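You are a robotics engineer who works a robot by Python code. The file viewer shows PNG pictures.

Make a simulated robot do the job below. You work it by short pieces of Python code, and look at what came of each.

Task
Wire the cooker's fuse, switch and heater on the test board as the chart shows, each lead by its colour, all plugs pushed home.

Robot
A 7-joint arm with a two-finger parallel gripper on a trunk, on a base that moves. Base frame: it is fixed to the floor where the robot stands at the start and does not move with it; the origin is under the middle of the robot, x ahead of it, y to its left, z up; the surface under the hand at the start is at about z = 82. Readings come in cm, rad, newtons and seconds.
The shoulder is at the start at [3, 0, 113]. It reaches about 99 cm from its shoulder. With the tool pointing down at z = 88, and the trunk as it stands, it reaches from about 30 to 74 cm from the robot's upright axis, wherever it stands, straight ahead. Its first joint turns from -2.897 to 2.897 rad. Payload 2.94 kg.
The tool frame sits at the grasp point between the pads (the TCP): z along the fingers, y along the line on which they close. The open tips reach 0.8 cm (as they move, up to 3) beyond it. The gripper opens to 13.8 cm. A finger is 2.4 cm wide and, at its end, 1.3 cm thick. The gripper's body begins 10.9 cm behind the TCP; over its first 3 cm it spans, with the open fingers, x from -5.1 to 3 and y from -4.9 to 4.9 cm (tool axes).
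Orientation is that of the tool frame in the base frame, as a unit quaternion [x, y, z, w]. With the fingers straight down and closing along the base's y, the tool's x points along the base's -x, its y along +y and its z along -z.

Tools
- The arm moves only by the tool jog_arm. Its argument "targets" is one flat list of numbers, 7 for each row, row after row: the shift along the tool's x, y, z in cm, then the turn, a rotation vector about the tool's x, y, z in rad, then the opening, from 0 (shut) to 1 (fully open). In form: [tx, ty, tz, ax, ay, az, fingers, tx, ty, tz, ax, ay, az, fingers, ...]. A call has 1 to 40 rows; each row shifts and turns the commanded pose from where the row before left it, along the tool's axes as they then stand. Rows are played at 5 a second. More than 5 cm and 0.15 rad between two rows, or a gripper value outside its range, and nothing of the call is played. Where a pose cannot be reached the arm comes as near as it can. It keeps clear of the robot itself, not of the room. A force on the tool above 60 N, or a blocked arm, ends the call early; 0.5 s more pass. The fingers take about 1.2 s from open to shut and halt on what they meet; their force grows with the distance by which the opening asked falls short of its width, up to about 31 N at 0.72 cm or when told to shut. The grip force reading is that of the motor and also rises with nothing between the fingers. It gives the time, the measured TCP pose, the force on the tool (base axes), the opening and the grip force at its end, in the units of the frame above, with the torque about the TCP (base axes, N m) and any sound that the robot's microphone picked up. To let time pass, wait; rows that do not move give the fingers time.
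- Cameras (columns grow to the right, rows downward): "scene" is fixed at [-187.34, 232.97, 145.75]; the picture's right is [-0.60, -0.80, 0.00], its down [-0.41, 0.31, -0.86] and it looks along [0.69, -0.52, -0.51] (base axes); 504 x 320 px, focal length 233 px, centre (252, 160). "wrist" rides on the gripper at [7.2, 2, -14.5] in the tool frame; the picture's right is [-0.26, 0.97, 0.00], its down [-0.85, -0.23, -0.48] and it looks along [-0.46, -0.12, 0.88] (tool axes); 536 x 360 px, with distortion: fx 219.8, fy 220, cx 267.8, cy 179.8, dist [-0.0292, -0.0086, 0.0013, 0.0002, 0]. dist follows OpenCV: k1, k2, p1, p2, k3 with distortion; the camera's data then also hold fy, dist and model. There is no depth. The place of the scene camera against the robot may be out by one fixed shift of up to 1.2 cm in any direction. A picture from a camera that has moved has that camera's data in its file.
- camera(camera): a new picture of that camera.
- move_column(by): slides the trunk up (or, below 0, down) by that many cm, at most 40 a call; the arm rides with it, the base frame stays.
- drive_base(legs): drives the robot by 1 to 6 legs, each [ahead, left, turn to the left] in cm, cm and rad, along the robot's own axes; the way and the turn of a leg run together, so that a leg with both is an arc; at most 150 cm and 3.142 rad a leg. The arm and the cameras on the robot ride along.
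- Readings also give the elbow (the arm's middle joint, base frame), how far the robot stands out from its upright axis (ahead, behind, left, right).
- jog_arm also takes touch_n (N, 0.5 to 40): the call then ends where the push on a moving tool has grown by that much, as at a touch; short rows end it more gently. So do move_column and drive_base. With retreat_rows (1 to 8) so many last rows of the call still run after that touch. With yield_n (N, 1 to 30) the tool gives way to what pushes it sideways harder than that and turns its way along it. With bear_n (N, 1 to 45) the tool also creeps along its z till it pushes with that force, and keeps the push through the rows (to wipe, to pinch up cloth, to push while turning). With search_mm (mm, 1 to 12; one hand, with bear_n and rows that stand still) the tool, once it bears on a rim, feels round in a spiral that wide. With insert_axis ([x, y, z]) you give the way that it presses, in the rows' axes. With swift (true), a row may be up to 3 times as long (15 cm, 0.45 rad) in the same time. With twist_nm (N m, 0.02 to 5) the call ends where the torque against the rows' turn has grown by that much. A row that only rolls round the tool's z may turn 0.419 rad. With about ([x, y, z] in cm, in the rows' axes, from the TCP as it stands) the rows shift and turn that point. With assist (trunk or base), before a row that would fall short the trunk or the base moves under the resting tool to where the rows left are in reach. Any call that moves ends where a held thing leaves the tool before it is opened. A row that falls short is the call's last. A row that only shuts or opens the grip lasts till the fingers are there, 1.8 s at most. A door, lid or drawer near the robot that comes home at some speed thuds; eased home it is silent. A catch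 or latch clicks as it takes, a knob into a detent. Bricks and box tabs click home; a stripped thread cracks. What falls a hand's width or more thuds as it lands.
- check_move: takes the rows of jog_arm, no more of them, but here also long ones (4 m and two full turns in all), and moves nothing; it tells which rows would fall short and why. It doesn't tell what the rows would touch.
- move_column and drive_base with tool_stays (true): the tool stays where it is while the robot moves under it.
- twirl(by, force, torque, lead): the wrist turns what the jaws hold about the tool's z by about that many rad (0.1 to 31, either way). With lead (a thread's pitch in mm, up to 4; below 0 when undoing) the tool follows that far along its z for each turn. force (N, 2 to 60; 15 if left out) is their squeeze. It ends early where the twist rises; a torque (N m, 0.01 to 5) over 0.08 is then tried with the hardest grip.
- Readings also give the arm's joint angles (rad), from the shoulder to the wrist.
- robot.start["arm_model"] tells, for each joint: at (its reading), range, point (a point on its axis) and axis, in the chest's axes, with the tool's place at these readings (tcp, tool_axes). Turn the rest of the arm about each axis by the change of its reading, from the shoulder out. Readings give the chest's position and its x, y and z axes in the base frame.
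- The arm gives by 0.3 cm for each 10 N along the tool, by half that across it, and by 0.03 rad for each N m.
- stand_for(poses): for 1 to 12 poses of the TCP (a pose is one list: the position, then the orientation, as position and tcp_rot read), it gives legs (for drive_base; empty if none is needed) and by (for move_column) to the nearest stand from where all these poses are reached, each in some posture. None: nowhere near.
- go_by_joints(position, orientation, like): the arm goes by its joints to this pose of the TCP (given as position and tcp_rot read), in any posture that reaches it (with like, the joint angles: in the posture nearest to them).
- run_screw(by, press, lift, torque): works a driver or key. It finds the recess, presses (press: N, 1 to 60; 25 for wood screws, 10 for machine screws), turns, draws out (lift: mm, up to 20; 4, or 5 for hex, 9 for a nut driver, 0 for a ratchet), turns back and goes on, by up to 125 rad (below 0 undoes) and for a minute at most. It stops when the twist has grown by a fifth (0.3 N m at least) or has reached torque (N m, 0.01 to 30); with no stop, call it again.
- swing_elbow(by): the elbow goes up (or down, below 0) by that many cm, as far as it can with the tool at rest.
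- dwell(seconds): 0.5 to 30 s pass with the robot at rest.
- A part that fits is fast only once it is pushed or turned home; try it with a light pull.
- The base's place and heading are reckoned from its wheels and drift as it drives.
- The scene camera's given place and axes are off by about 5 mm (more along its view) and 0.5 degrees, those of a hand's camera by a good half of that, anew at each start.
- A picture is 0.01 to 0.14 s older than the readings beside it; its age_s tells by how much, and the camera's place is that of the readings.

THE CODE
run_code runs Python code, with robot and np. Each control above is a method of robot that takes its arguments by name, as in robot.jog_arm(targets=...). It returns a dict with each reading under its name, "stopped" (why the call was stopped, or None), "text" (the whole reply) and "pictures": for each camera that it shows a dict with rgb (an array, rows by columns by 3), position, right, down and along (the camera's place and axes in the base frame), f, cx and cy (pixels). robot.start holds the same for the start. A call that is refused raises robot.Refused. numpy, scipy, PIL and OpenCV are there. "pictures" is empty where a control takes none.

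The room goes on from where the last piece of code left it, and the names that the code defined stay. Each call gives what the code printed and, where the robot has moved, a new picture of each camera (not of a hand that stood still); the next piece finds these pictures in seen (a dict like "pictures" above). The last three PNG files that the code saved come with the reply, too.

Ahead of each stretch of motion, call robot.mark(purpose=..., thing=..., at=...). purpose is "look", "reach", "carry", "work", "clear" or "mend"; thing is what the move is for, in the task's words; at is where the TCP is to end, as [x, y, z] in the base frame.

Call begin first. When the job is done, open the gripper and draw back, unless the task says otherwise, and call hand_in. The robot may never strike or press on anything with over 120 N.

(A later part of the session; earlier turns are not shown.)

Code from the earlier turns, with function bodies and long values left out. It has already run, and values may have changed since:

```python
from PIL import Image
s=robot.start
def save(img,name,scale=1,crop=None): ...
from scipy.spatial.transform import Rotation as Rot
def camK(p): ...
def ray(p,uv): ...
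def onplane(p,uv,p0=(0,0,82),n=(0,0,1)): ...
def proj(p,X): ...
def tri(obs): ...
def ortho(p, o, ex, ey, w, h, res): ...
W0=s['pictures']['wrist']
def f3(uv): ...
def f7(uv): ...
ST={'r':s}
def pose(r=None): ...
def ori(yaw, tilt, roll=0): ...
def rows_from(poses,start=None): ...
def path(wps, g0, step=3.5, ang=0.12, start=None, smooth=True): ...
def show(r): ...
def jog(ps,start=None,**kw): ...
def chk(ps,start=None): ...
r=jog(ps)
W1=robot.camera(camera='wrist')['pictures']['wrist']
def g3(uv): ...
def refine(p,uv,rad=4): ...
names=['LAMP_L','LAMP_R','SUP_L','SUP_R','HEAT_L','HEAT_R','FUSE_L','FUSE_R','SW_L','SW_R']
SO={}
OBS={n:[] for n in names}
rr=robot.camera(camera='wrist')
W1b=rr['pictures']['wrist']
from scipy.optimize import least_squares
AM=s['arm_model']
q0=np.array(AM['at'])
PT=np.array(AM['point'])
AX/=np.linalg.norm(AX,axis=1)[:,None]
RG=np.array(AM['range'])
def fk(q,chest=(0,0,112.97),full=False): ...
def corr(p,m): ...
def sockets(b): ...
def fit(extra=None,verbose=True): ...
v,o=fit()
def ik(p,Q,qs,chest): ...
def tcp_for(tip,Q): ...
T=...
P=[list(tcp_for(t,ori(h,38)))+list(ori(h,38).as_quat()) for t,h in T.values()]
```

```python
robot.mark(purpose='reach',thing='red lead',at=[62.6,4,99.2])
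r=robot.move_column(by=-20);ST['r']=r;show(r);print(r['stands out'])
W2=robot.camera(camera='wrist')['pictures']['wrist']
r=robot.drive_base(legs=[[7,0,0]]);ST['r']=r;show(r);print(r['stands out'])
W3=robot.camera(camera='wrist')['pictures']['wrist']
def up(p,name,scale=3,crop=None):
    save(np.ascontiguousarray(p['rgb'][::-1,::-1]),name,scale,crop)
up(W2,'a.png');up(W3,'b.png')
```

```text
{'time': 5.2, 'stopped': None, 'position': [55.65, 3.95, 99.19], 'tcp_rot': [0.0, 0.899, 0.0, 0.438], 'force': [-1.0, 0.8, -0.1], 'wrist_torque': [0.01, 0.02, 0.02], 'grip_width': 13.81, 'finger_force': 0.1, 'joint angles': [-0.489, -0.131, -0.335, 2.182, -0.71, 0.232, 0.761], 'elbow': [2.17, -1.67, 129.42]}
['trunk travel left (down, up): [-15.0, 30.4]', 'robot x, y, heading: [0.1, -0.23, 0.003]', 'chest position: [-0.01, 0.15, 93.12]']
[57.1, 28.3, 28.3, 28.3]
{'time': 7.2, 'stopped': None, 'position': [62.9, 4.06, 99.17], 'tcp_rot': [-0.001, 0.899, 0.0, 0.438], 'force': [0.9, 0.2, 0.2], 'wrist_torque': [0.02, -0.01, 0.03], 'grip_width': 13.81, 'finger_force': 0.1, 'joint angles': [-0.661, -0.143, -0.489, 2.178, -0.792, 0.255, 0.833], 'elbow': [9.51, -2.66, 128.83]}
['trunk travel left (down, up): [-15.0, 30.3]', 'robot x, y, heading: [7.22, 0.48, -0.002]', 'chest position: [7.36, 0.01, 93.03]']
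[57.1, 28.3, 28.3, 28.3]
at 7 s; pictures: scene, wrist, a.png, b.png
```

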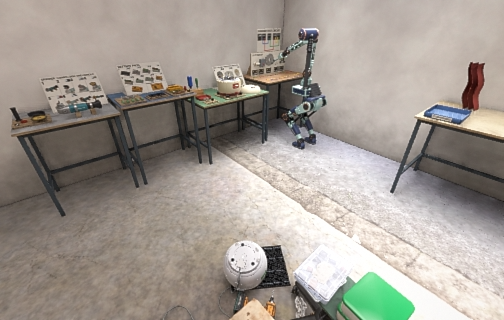

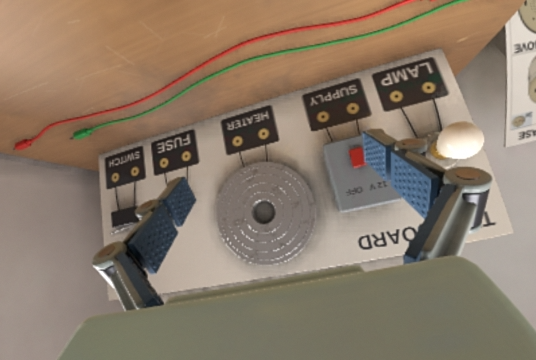

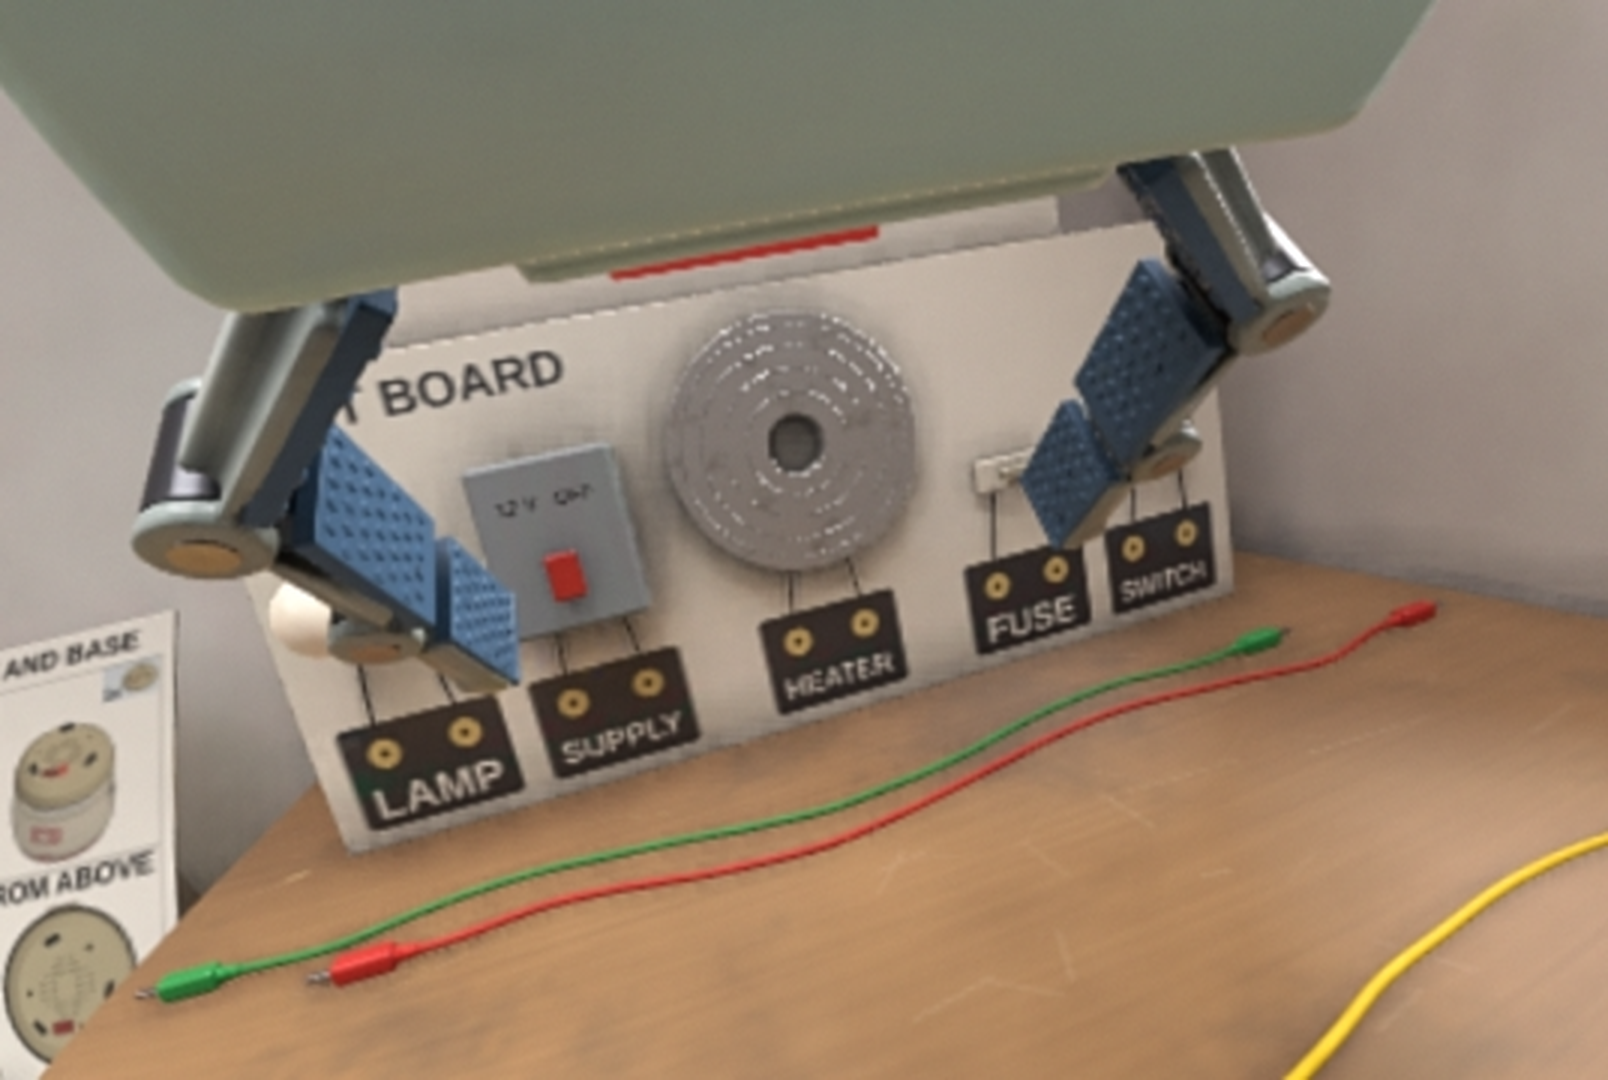

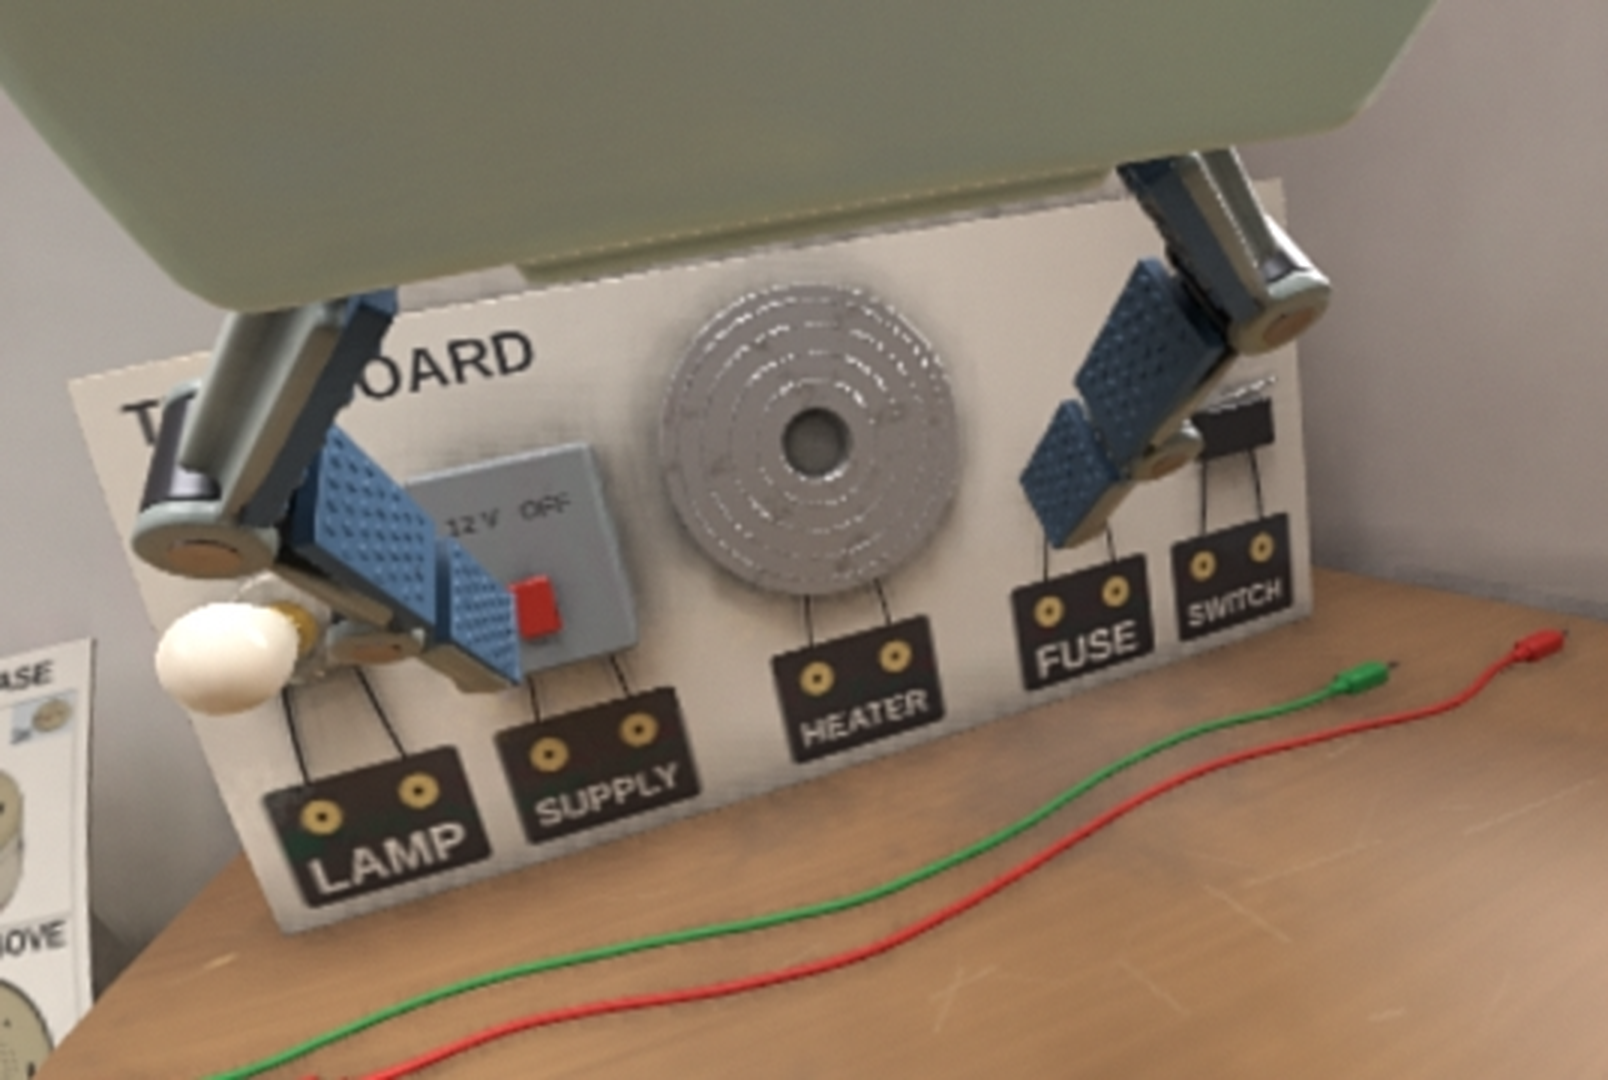

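```python
u2=[(384,752),(465,731),(573,702),(648,682),(797,641),(864,623),(997,586),(1056,570),(1133,548),(1186,533)]
u3=[(321,816),(419,791),(549,753),(638,729),(816,678),(895,656),(1047,611),(1115,591),(1203,565),(1262,548)]
for p in (W0,W1,W2): p['pre']=True
OBS['LAMP_L']=[OBS['LAMP_L'][0]]
for n,a,b in zip(names,u2,u3):
    OBS[n]+=[(W2,refine(W2,g3(a),6.5)),(W3,refine(W3,g3(b),7.5))]
def cal(p,v=None):
    v=V if v is None else v
    o=corr(p,v[:6])
    if p.get('pre'):
        Rz=Rot.from_euler('z',v[21]).as_matrix()
        o['position']=Rz@o['position']+np.r_[v[19:21],0]
        for k in('right','down','along'): o[k]=Rz@o[k]
    return o
def fit(verbose=True):
    def res(v):
        S=sockets(v[6:19]);e=[];cache={}
        for i,n in enumerate(names):
            for p,uv in OBS[n]:
                if id(p) not in cache: cache[id(p)]=cal(p,v)
                e+=list((proj(cache[id(p)],S[i])[0]-uv)/0.25)
        e+=list(v[:3]/0.25)+list(v[3:6]/0.005)+list(v[19:21]/0.3)+[v[21]/0.005]
        d=-np.diff(v[9:19])[::2];e+=list((d-d.mean())/0.01)
        return np.array(e)
    v0=np.r_[np.zeros(6),82.5,88.2,0.06,[SO[n][1] for n in names],0,0,0]
    o=least_squares(res,v0,loss='soft_l1',f_scale=2);v=o.x
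    if verbose:
        C=np.linalg.inv(o.jac.T@o.jac);print('mount',v[:3],v[3:6]*1000,'board',v[6:19],'drift',v[19:],'\nsd',np.sqrt(np.diag(C)),'rms px',np.sqrt(np.mean(o.fun[:-14]**2))*.25)
    return v,o
V,o=fit()
SK=dict(zip(names,sockets(V[6:19])))
def T3(*obs): return tri([(cal(p),uv) for p,uv in obs])
print('redL',T3((W0,f3((1028,538))),(W2,g3((362,965)))))
print('greenR',T3((W0,f3((552,696))),(W1,g3((1273,896))),(W2,g3((1258,639))),(W3,g3((1366,677)))))
print('redR',T3((W1,g3((1413,873))),(W2,g3((1414,614))),(W3,g3((1543,645)))))
print('bulb',T3((W0,f3((1092,700))),(W1,g3((450,942))),(W3,g3((225,657)))))
print('rocker',T3((W0,f3((951,735))),(W1,g3((657,882))),(W2,g3((564,576)))))
print('sup BR',T3((W1,g3((722,905))),(W2,g3((640,610))),(W3,g3((628,652)))))
print('sup TR',T3((W1,g3((697,767))),(W2,g3((608,446))),(W3,g3((584,444)))))
print('board BL',T3((W0,f3((1108,620))),(W2,g3((350,853))),(W3,g3((283,935)))))
print('board BR',T3((W1,g3((1250,808))),(W2,g3((1233,592))),(W3,g3((1311,614)))))
print('heater',T3((W1,g3((856,733))),(W2,g3((795,442))),(W3,g3((816,442)))))
up(W2,'a.png',12,(35,300,155,350))
save(W0['rgb'],'b.png',14,(315,85,385,200))
```

```text
mount [-0.025  0.064 -0.259] [-2.639  1.259 -2.826] board [ 82.612  87.984   0.061  28.911  24.076  17.355  12.523   2.276  -2.556 -12.813 -17.646 -24.394 -29.228] drift [ 0.083  0.444 -0.002] 
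sd [0.245 0.147 0.062 0.002 0.002 0.001 0.112 0.126 0.002 0.269 0.267 0.262 0.261 0.26  0.261 0.265 0.268 0.277 0.28  0.052 0.146 0.002] rms px 0.20976564615571738
redL (array([68.887, 26.419, 82.467]), [0.159, 0.159])
greenR (array([ 75.017, -26.398,  82.811]), [0.101, 0.119, 0.057, 0.179])
redR (array([ 72.827, -36.461,  82.47 ]), [0.119, 0.081, 0.134])
bulb (array([75.095, 26.204, 98.208]), [0.197, 0.08, 0.195])
rocker (array([77.61 , 14.769, 96.675]), [0.082, 0.053, 0.106])
sup BR (array([77.747, 11.288, 93.66 ]), [0.013, 0.053, 0.054])
sup TR (array([ 77.769,  10.709, 103.342]), [0.125, 0.158, 0.159])
board BL (array([81.553, 33.629, 81.634]), [0.032, 0.131, 0.106])
board BR (array([ 84.822, -33.375,  81.965]), [0.007, 0.05, 0.057])
heater (array([ 80.74 ,  -0.019, 101.202]), [0.098, 0.061, 0.124])
at 7 s; pictures: a.png, b.png
```

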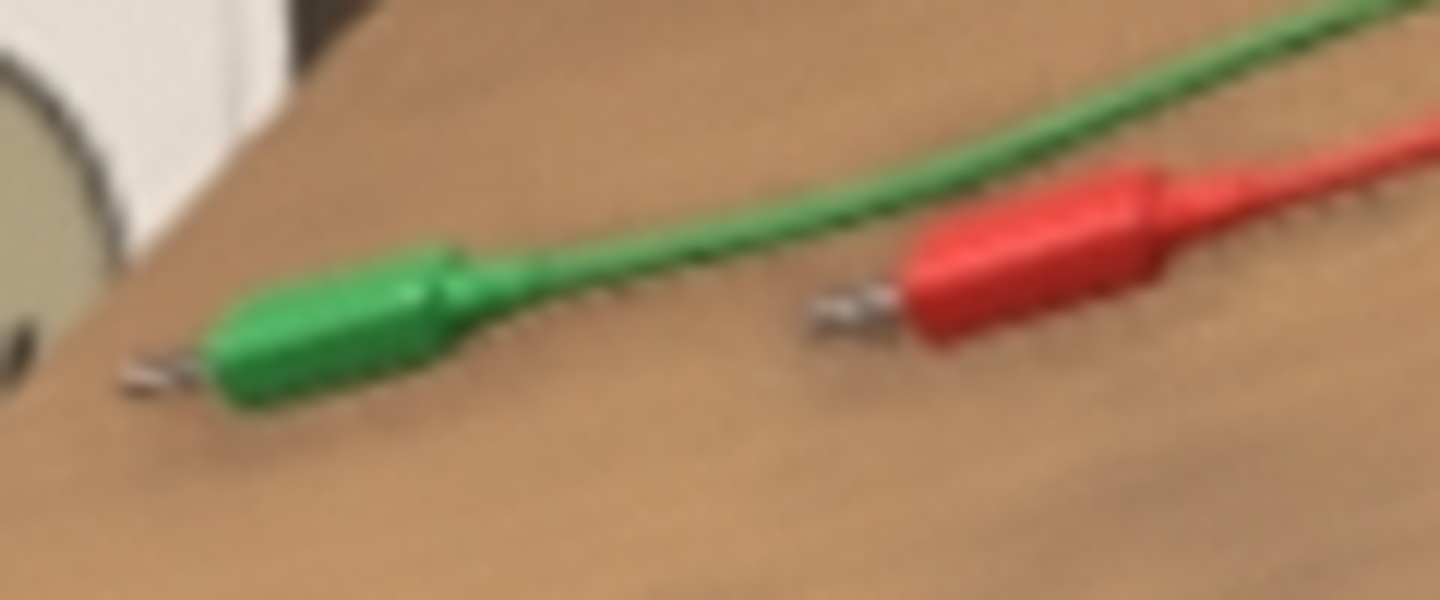

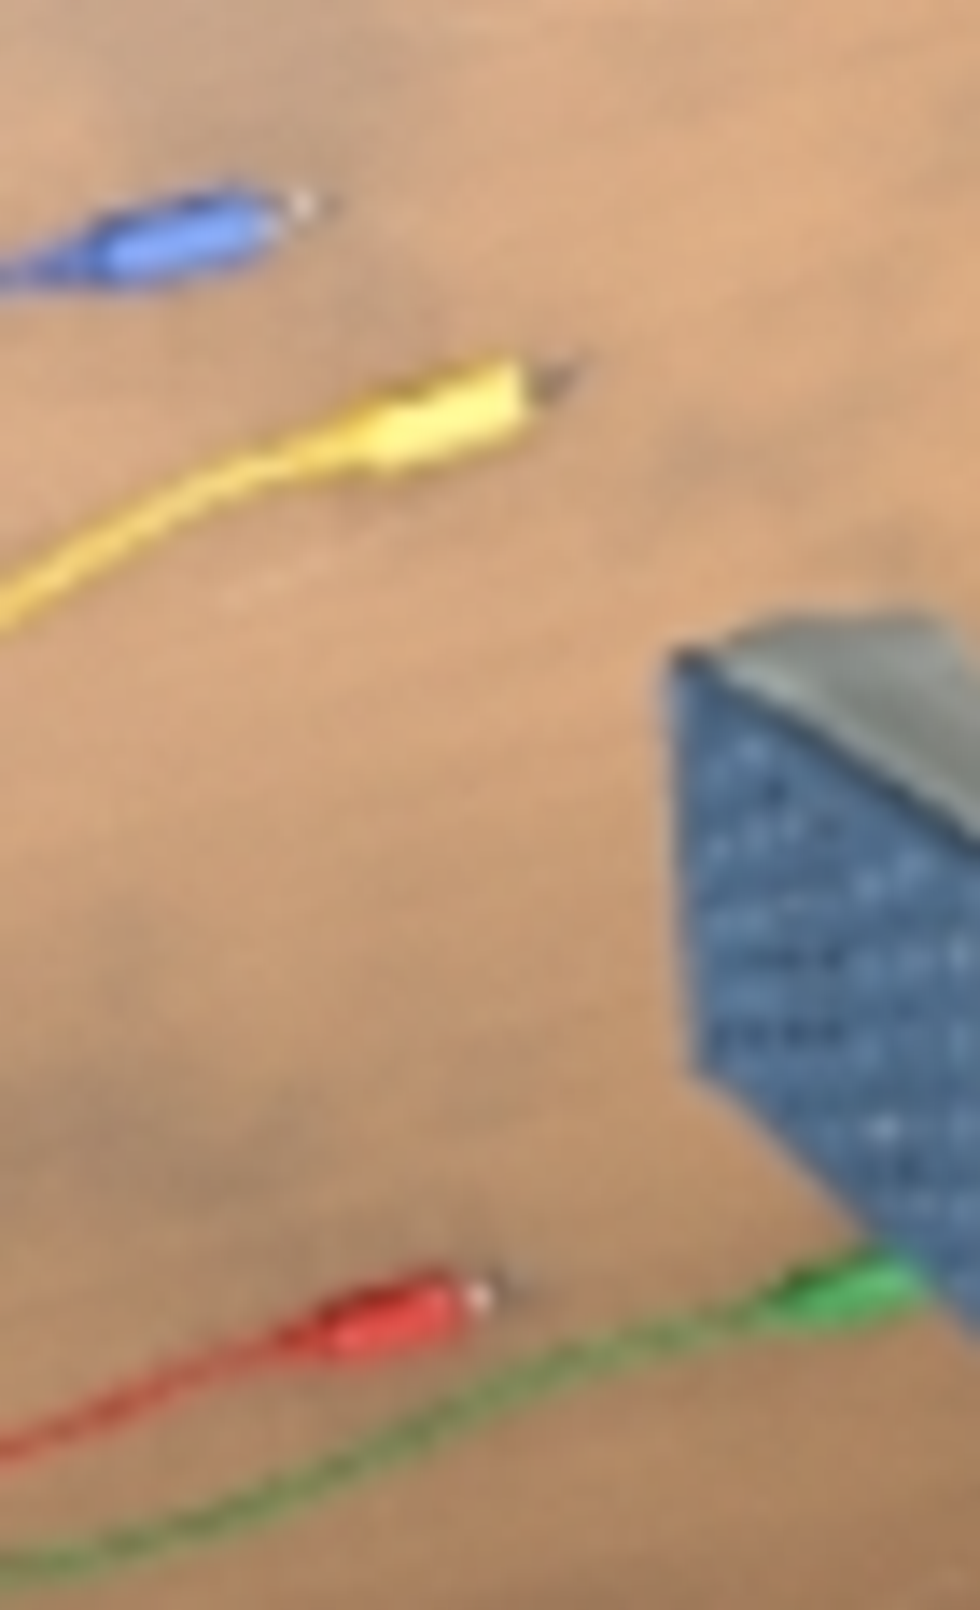

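```python
# nominal camera in tool frame, from readings
def intool(p,r):
    t,Q=pose(r);M=Q.as_matrix();o=dict(p);o['position']=M.T@(p['position']-t)
    for k in('right','down','along'):o[k]=M.T@p[k]
    o['pre']=False;return o
CT=intool(W3,r);print(CT['position'],CT['right'],CT['down'],CT['along']);print(intool(W0,s)['position'],intool(W0,s)['along'])
ct=cal(CT)
print(onplane(ct,[g3(x) for x in[(521,686),(513,597),(445,643),(452,538),(436,628),(432,520),(313,548),(332,425)]],(0,6.9,0),(0,1,0)))
print(onplane(ct,[g3(x) for x in[(1058,548),(1021,478),(1110,480),(1070,400),(1122,462),(1075,380),(1205,345),(1145,260)]],(0,-6.9,0),(0,1,0)))
def z12(uv,x0,y0,k=12): return np.array([535,359])-((np.array(uv,float)+.5)/k-.5+[x0,y0])
c2=cal(W2)
for nm,pts in dict(red=[(808,318),(915,292),(1150,218),(1260,192)],green=[(120,380),(225,352),(445,293),(545,272)]).items():
    print(nm,onplane(c2,[z12(x,35,300) for x in pts],(0,0,82.5)))
Image.fromarray(np.vstack([ortho(c2,(76,42,82.5),(0,-1,0),(-1,0,0),24,12,50),ortho(cal(W0),(76,42,82.5),(0,-1,0),(-1,0,0),24,12,50)])).save('a.png')
```

```text
[  7.194   1.906 -14.581] [-0.264  0.965  0.001] [-0.848 -0.231 -0.478] [-0.46  -0.127  0.879]
[  7.346   1.955 -14.6  ] [-0.459 -0.126  0.879]
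[[ 1.628  6.9   -0.371]
 [-0.564  6.9   -0.494]
 [ 1.919  6.9   -3.977]
 [-0.436  6.9   -3.633]
 [ 1.76   6.9   -4.299]
 [-0.372  6.9   -4.436]
 [ 1.944  6.9   -7.559]
 [-0.203  6.9   -7.426]]
[[ 1.1   -6.9    0.758]
 [-1.278 -6.9    0.818]
 [ 1.159 -6.9   -2.604]
 [-1.027 -6.9   -2.829]
 [ 1.137 -6.9   -3.267]
 [-1.18  -6.9   -3.352]
 [ 1.119 -6.9   -6.688]
 [-1.002 -6.9   -6.772]]
red [[68.641 29.019 82.5  ]
 [68.639 27.77  82.5  ]
 [68.914 25.16  82.5  ]
 [68.87  23.861 82.5  ]]
green [[70.399 38.709 82.5  ]
 [70.544 37.412 82.5  ]
 [70.788 34.721 82.5  ]
 [70.752 33.427 82.5  ]]
at 7 s; pictures: a.png
```

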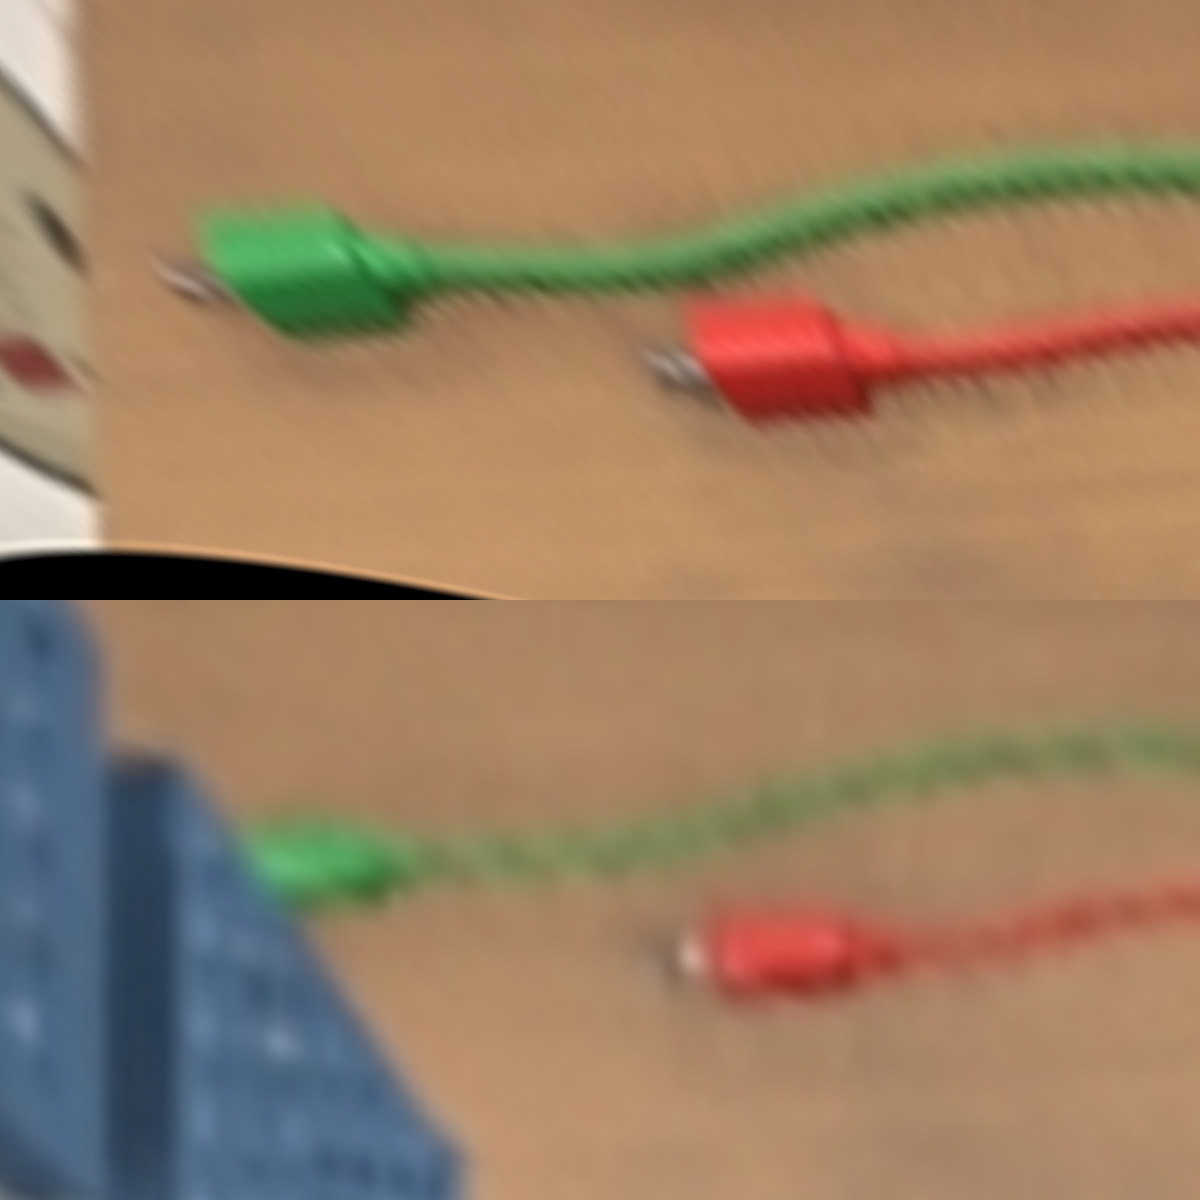

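```python
ZT=81.85;YAW=np.degrees(V[8]);TIP=3.0
def tcpC(C,Q,tip=None): return np.array(C,float)-Q.apply([1.2,0,tip or TIP])
def hd(h): return np.array([np.cos(np.radians(h)),np.sin(np.radians(h)),0])
def boxpts(lo,hi,n=5):
    g=np.stack(np.meshgrid(*[np.linspace(a,b,n) for a,b in zip(lo,hi)]),-1).reshape(-1,3);return g
def proxy(g):
    w=g*13.8/2
    return dict(body=boxpts((-5.1,-4.9,-19),(3.2,4.9,-10.9),7),wrist=boxpts((-4.5,-4.5,-31),(4.5,4.5,-19)),cam=boxpts((5,-.5,-18),(9.5,4.5,-13.5)),
      link=boxpts((-2,-max(4.5,w+3),-10.9),(2,max(4.5,w+3),-5)),tip=boxpts((-1.2,-w-1.4,-5),(1.2,w+1.4,3-2.2*g*g),7))
PLUGGED=[]
def dbox(X,lo,hi):
    d=np.maximum(np.array(lo)-X,X-np.array(hi));return np.linalg.norm(np.maximum(d,0),axis=1)+np.minimum(d.max(1),0)
def clearance(ps):
    best={}
    for p,Q,g in ps:
        for part,pts in proxy(g).items():
            X=Q.apply(pts)+p;B=X.copy();B[:,0]+=np.tan(V[8])*X[:,1]
            D=dict(board=dbox(B,(82.6,-34,80),(90,34,140)),supply=dbox(B,(78.3,10.5,93.5),(83,19.5,103.6)),bulb=dbox(B,(74,23.7,95.8),(83,28.8,100.7)),heater=dbox(B,(80.5,-8.5,92.5),(83,8.5,110)),fs=dbox(B,(80.5,-30,93),(83,-11,99)),table=X[:,2]-ZT,wall=X[:,1]+48)
            for n in PLUGGED: D[n]=dbox(X,SK[n]+[-5.5,-.7,-.7],SK[n]+[0,.7,.7])
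            for k,d in D.items(): best[part,k]=min(best.get((part,k),99),d.min())
    print('clear:',[(a+'-'+b,round(float(d),1)) for (a,b),d in sorted(best.items(),key=lambda x:x[1])[:7]])
sh=np.array([68.7,27.8,82.5]);h=93.5;th=46
Q=ori(h,th);C=sh-2.15*hd(h);C[2]=ZT+.15
pre=tcpC(C+[0,0,3.0],Q)
ps=path([((65.5,15,95),ori(48,48),0.45),(pre,Q,0.2)],1)
print(len(ps),pre);clearance(ps);c=chk(ps)
if 'every row' in c['text']:
    robot.mark(purpose='reach',thing='red lead, left plug',at=[float(x) for x in tcpC(C,Q)])
    r=jog(ps);CMD=ps[-1]
    W4=robot.camera(camera='wrist')['pictures']['wrist'];up(W4,'a.png');up(W4,'b.png',9,(200,150,340,270))
```

```text
14 [68.912 24.332 87.947]
clear: [('body-supply', 3.0), ('link-bulb', 3.0), ('tip-table', 3.2), ('body-bulb', 3.4), ('wrist-supply', 3.4), ('link-supply', 3.4), ('tip-bulb', 4.1)]
every row is in reach
{'time': 10.8, 'stopped': None, 'position': [69.07, 24.37, 87.77], 'tcp_rot': [0.67, -0.632, -0.284, -0.267], 'force': [0.2, 0.9, 0.1], 'wrist_torque': [0.01, 0.0, -0.01], 'grip_width': 2.75, 'finger_force': 0.1, 'joint angles': [-2.615, -1.134, -1.812, 1.236, -0.347, 1.117, -1.19], 'elbow': [40.56, -13.66, 107.44]}
["joints allow a turn about the tool's z of: [4.538, -2.094]", 'trunk travel left (down, up): [-15.0, 30.3]', 'robot x, y, heading: [7.25, 0.48, -0.002]', 'chest position: [7.39, 0.01, 92.99]']
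at 11 s; pictures: scene, wrist, a.png, b.png
```

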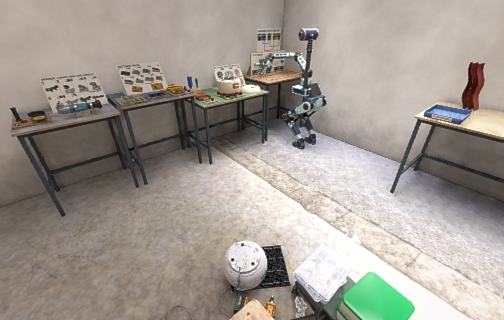

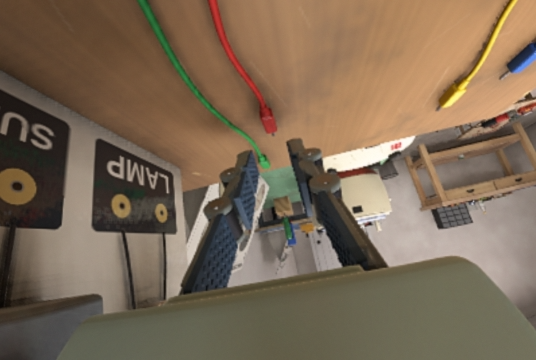

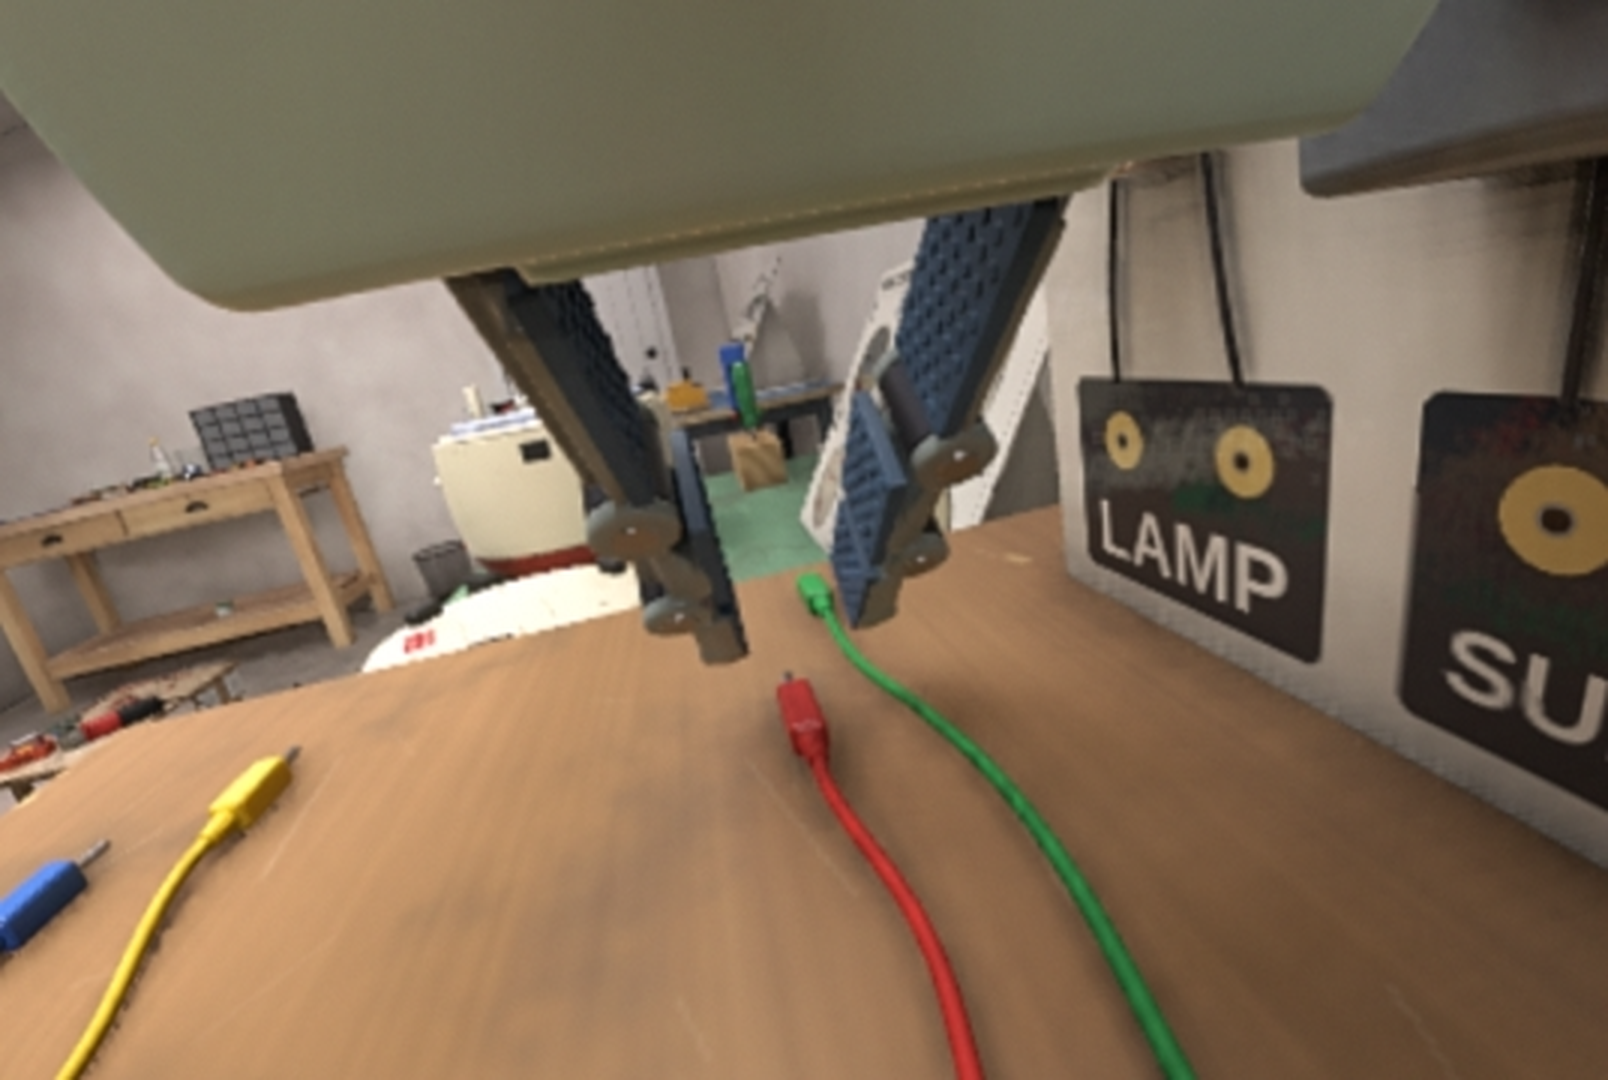

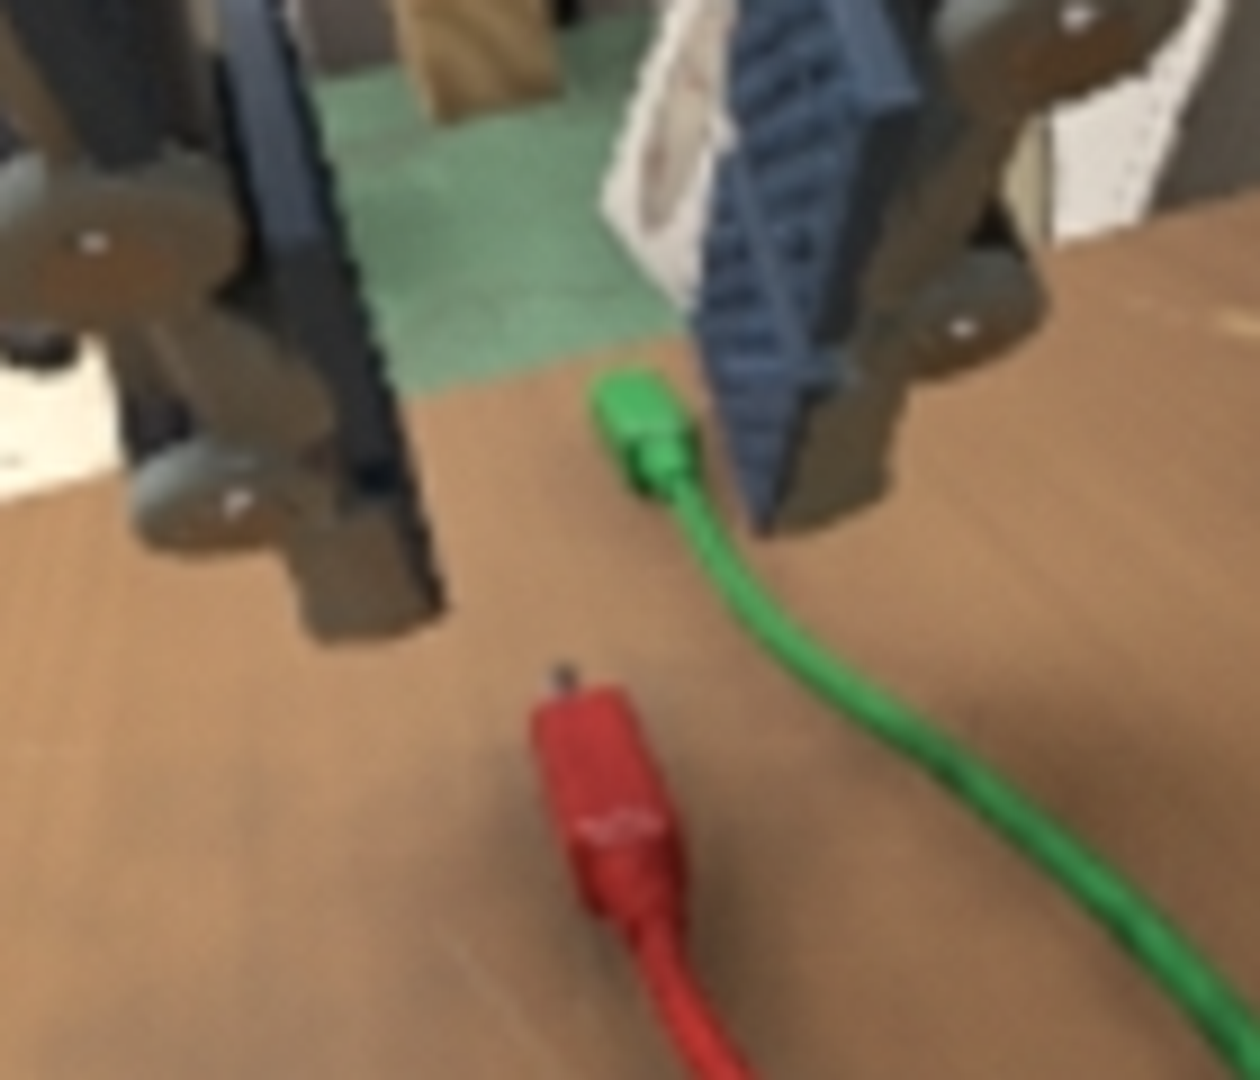

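```python
def ring(p,X,rad=0.95,ret=False):
    # centre of a brass ring, found in a picture rectified to the board
    c=cal(p);n=hd(np.degrees(V[8]));ex=np.cross(n,[0,0,1]);ey=np.array([0,0,-1.]);res=25;H=2.0
    o=X-H*ex-H*ey;im=ortho(c,o,ex,ey,2*H,2*H,res).astype(float)
    w=im[...,0]-im[...,2];yy,xx=np.mgrid[:w.shape[0],:w.shape[1]];cx=cy=H*res
    for it in range(8):
        d=np.hypot(xx-cx,yy-cy);hi=np.percentile(w[d<res*1.2],85);m=np.clip((w-.3*hi)/(.4*hi),0,1);m[d<res*.5]=1 if it>2 else m[d<res*.5];m*=d<res*(1.6 if it<3 else 1.25)
        cx,cy=(m*xx).sum()/m.sum(),(m*yy).sum()/m.sum()
    P=o+ex*cx/res+ey*cy/res;rr=np.sqrt(m.sum()/np.pi)/res
    return (proj(c,P)[0],rr,P-X,im) if ret else proj(c,P)[0]
ims=[]
for n in names[:3]:
    uv,rr,d,im=ring(W4,SK[n],ret=True);print(n,uv,rr,d);ims.append(im.astype(np.uint8))
print([g3(x) for x in[(1125,440),(1241,461),(1556,521)]])
Image.fromarray(np.hstack(ims)).resize((1200,400)).save('a.png')
for n,x in zip(names[:3],[(1125,440),(1241,461),(1556,521)]): OBS[n].append((W4,ring(W4,SK[n]) if n!='SUP_L' else g3(x)))
V,o=fit();SK=dict(zip(names,sockets(V[6:19])))
CT=intool(W4,r);print(CT['position']);ct=cal(CT)
def z9(uv): return z12(uv,200,150,9)
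print(onplane(ct,[z9((445,612)),z9((385,480)),z9((335,250))],(0,1.375,0),(0,1,0)),onplane(ct,[z9((765,537)),z9((800,385)),z9((862,120)),z9((695,325))],(0,-1.375,0),(0,1,0)))
print('x=1.2',onplane(ct,[z9((445,612)),z9((765,537)),z9((310,642)),z9((890,490))],(1.2,0,0),(1,0,0)))
print('x=1.1',onplane(ct,[z9((445,612)),z9((765,537))],(1.1,0,0),(1,0,0)))
print('pin',T3((W4,z9((565,670))),(W2,z12((808,318),35,300))))
print('rear',T3((W4,z9((655,930))),(W2,z12((1260,192),35,300))))
print('top',onplane(cal(W4),[z9(x) for x in[(535,708),(622,688),(572,835),(672,812)]],(0,0,83.1)))
```

```text
LAMP_L [161.213 212.466] 1.018275476620182 [-0.027  0.443 -0.113]
LAMP_R [121.079 205.408] 0.9911343306648794 [-0.011  0.189 -0.14 ]
SUP_L [ 17.432 186.174] 0.9585439543469475 [ 0.004 -0.068 -0.166]
[array([160.333, 212.667]), array([121.667, 205.667]), array([ 16.667, 185.667])]
mount [-0.471  0.152 -0.211] [-2.046  2.108 -2.467] board [ 82.482  88.      0.061  28.473  23.642  16.91   12.087   1.87   -2.955 -13.18  -18.006 -24.725 -29.551] drift [ 0.067  0.372 -0.001] 
sd [0.092 0.101 0.025 0.001 0.001 0.001 0.068 0.096 0.002 0.062 0.061 0.044 0.052 0.066 0.075 0.088 0.097 0.113 0.122 0.037 0.135 0.001] rms px 0.22574829539651844
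[  7.181   1.995 -14.712]
[[-17.853   1.375  56.797]
 [ 12.52    1.375 -27.126]
 [ 15.386   1.375 -28.97 ]] [[ 1.593 -1.375  1.427]
 [ 1.695 -1.375 -1.915]
 [ 1.822 -1.375 -5.648]
 [-0.606 -1.375  1.494]]
x=1.2 [[ 1.2    1.493  2.376]
 [ 1.2   -1.576  2.562]
 [ 1.2    2.732  2.263]
 [ 1.2   -2.764  2.159]]
x=1.1 [[ 1.1    1.493  2.662]
 [ 1.1   -1.627  2.851]]
pin (array([68.465, 28.514, 82.617]), [0.059, 0.059])
rear (array([68.742, 23.41 , 82.587]), [0.063, 0.063])
top [[68.091 27.025 83.1  ]
 [69.017 27.018 83.1  ]
 [68.216 24.498 83.1  ]
 [69.156 24.484 83.1  ]]
at 11 s; pictures: a.png
```

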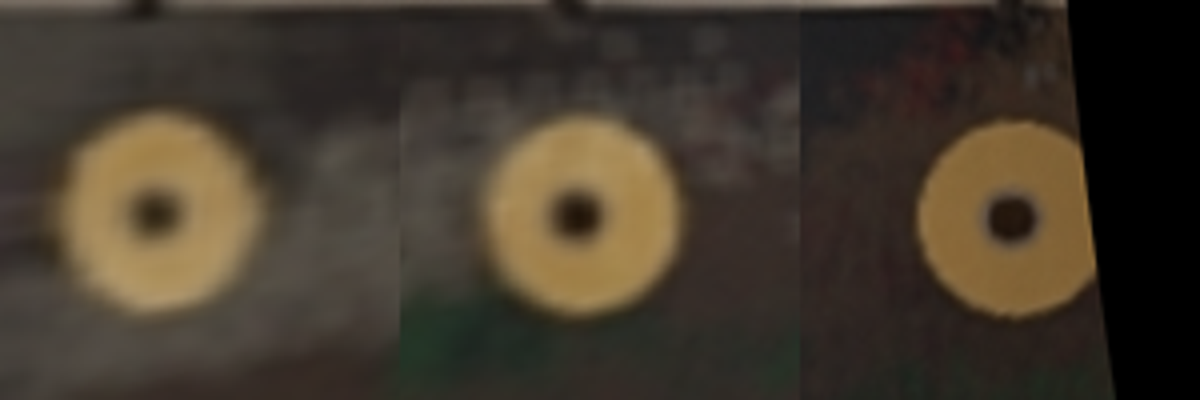

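```python
MS=[intool(W0,s)['position'],intool(W3,{'position':[62.9,4.06,99.17],'tcp_rot':[-0.001,0.899,0,0.438]})['position'],CT['position'],intool(W1,{'position':[55.57,4.03,119.2],'tcp_rot':[0,0.899,0,0.438]})['position'],intool(W2,{'position':[55.65,3.95,99.19],'tcp_rot':[0,0.899,0,0.438]})['position']]
print(np.array(MS),np.mean(MS,0))
RCT=camK(intool(W0,s))[2]
def campose(p):
    K,d,R,c=camK(p);Q=Rot.from_matrix(R.T@RCT);return c-Q.apply(np.mean(MS,0)),Q
print(campose(W4)[0],campose(W4)[1].as_quat(),pose()[0],fk(r['joint angles'],np.array(r['chest position']))[0])
ZT=82.0;TIP=2.6
Q=ori(93.3,46);g=0.2
C=np.array([68.65,25.05,ZT]);P=tcpC(C,Q)
st=campose(W4)
ps=[(P+[0,0,dz],Q,g) for dz in(2.2,1.2,.7,.55,.4,.28,.16,.04,-.08,-.2,-.32)]
print(P)
r=jog(ps,st,touch_n=3)
W5=robot.camera(camera='wrist')['pictures']['wrist'];up(W5,'b.png',9,(200,150,340,270));print(campose(W5)[0])
```

```text
[[  7.346   1.955 -14.6  ]
 [  7.194   1.906 -14.581]
 [  7.181   1.995 -14.712]
 [  7.2     1.86  -14.505]
 [  7.217   1.81  -14.479]] [  7.228   1.905 -14.575]
[68.945 24.311 87.927] [ 0.671 -0.631 -0.285 -0.267] [69.07 24.37 87.77] [69.308 24.303 87.891]
[68.71  24.015 84.669]
{'time': 13.5, 'stopped': "stopped in row 9: the force on the tool changed by as much as was asked; the commanded pose now lies on the row's line, as far along as the tool got", 'position': [68.82, 23.99, 84.92], 'tcp_rot': [0.67, -0.632, -0.285, -0.267], 'force': [-0.1, 0.2, -0.1], 'wrist_torque': [0.01, 0.01, 0.0], 'grip_width': 2.75, 'finger_force': 0.3, 'joint angles': [-2.594, -1.169, -1.826, 1.288, -0.368, 1.066, -1.208], 'elbow': [40.67, -14.57, 106.23]}
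["joints allow a turn about the tool's z of: [3.316, -1.92]", 'trunk travel left (down, up): [-15.0, 30.4]', 'robot x, y, heading: [7.25, 0.48, -0.002]', 'chest position: [7.39, 0.01, 92.99]', "stopped in row 9: the force on the tool changed by as much as was asked; the commanded pose now lies on the row's line, as far along as the tool got"]
[68.684 23.94  84.92 ]
at 13 s; pictures: scene, wrist, b.png
```

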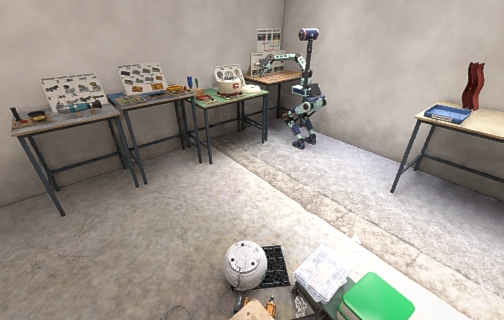

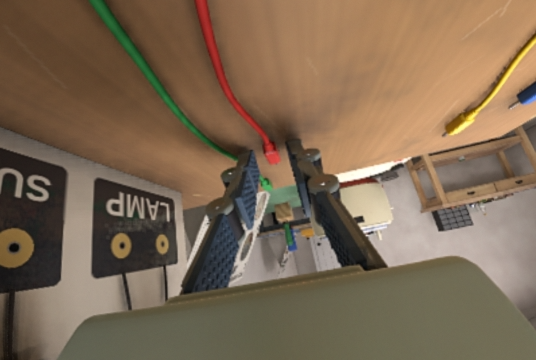

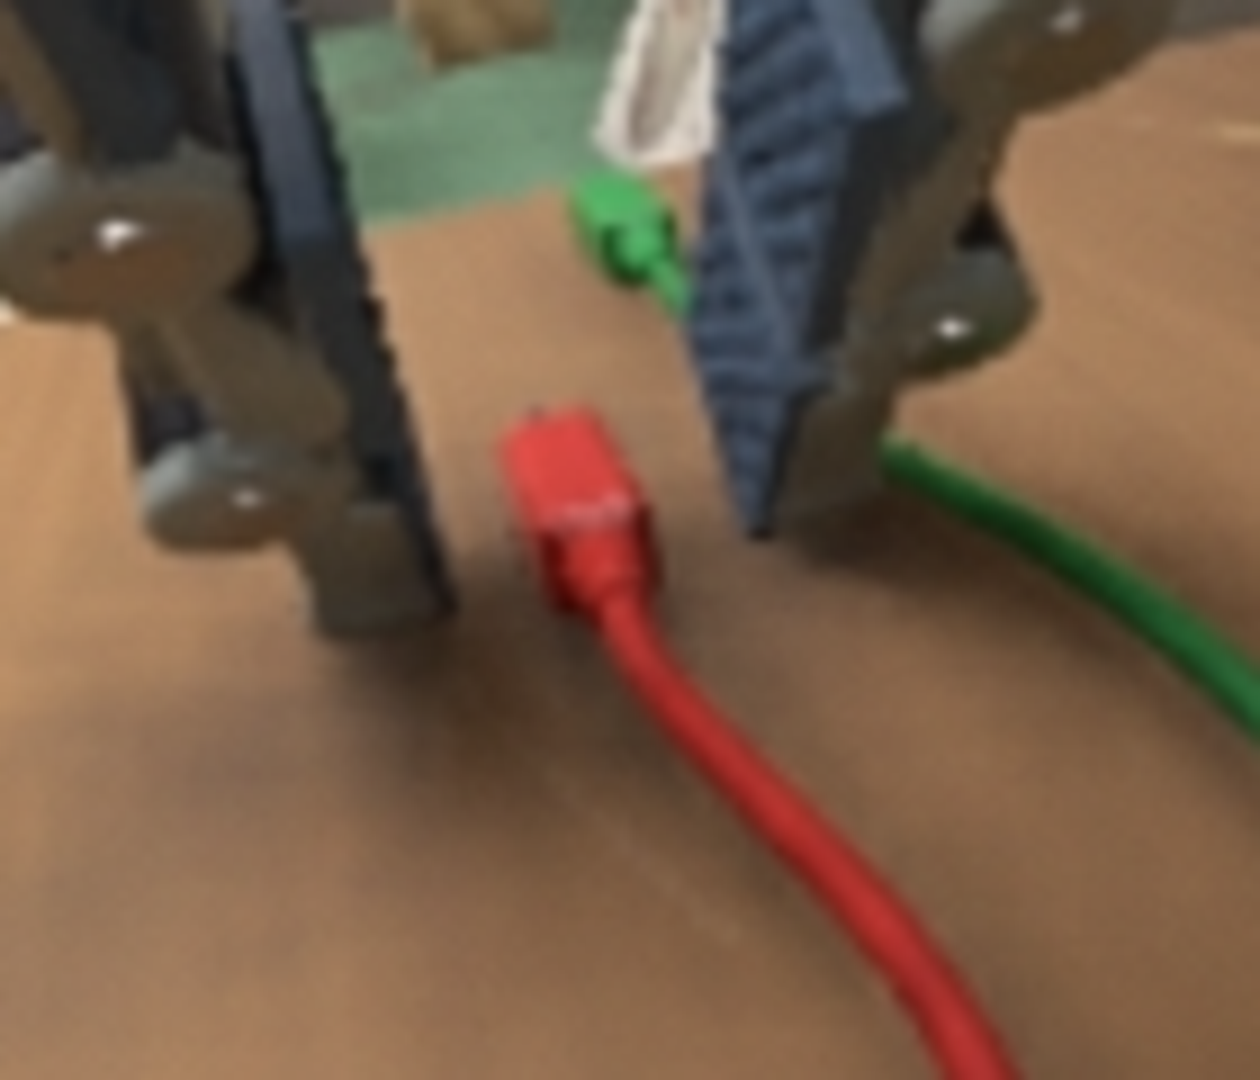

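```python
TIP=2.93
st=campose(W5)
P=st[0]+[0,-0.05,0.12]
r=jog([(P,st[1],0.2),(P,st[1],0.0),(P,st[1],0.0)],st)
W6=robot.camera(camera='wrist')['pictures']['wrist'];up(W6,'b.png',9,(200,150,340,270));print(campose(W6)[0])
```

```text
{'time': 14.5, 'stopped': None, 'position': [68.77, 23.96, 85.11], 'tcp_rot': [0.67, -0.632, -0.285, -0.267], 'force': [0.8, 0.5, -0.5], 'wrist_torque': [0.0, 0.0, 0.03], 'grip_width': 1.12, 'finger_force': 30.6, 'joint angles': [-2.588, -1.166, -1.822, 1.295, -0.367, 1.065, -1.206], 'elbow': [40.6, -14.72, 106.36]}
['mean force: [-0.26, 0.07, -0.11]', "joints allow a turn about the tool's z of: [3.316, -2.094]", 'trunk travel left (down, up): [-15.0, 30.4]', 'robot x, y, heading: [7.25, 0.48, -0.002]', 'chest position: [7.39, 0.01, 92.99]']
[68.599 23.859 85.005]
at 15 s; pictures: scene, wrist, b.png
```

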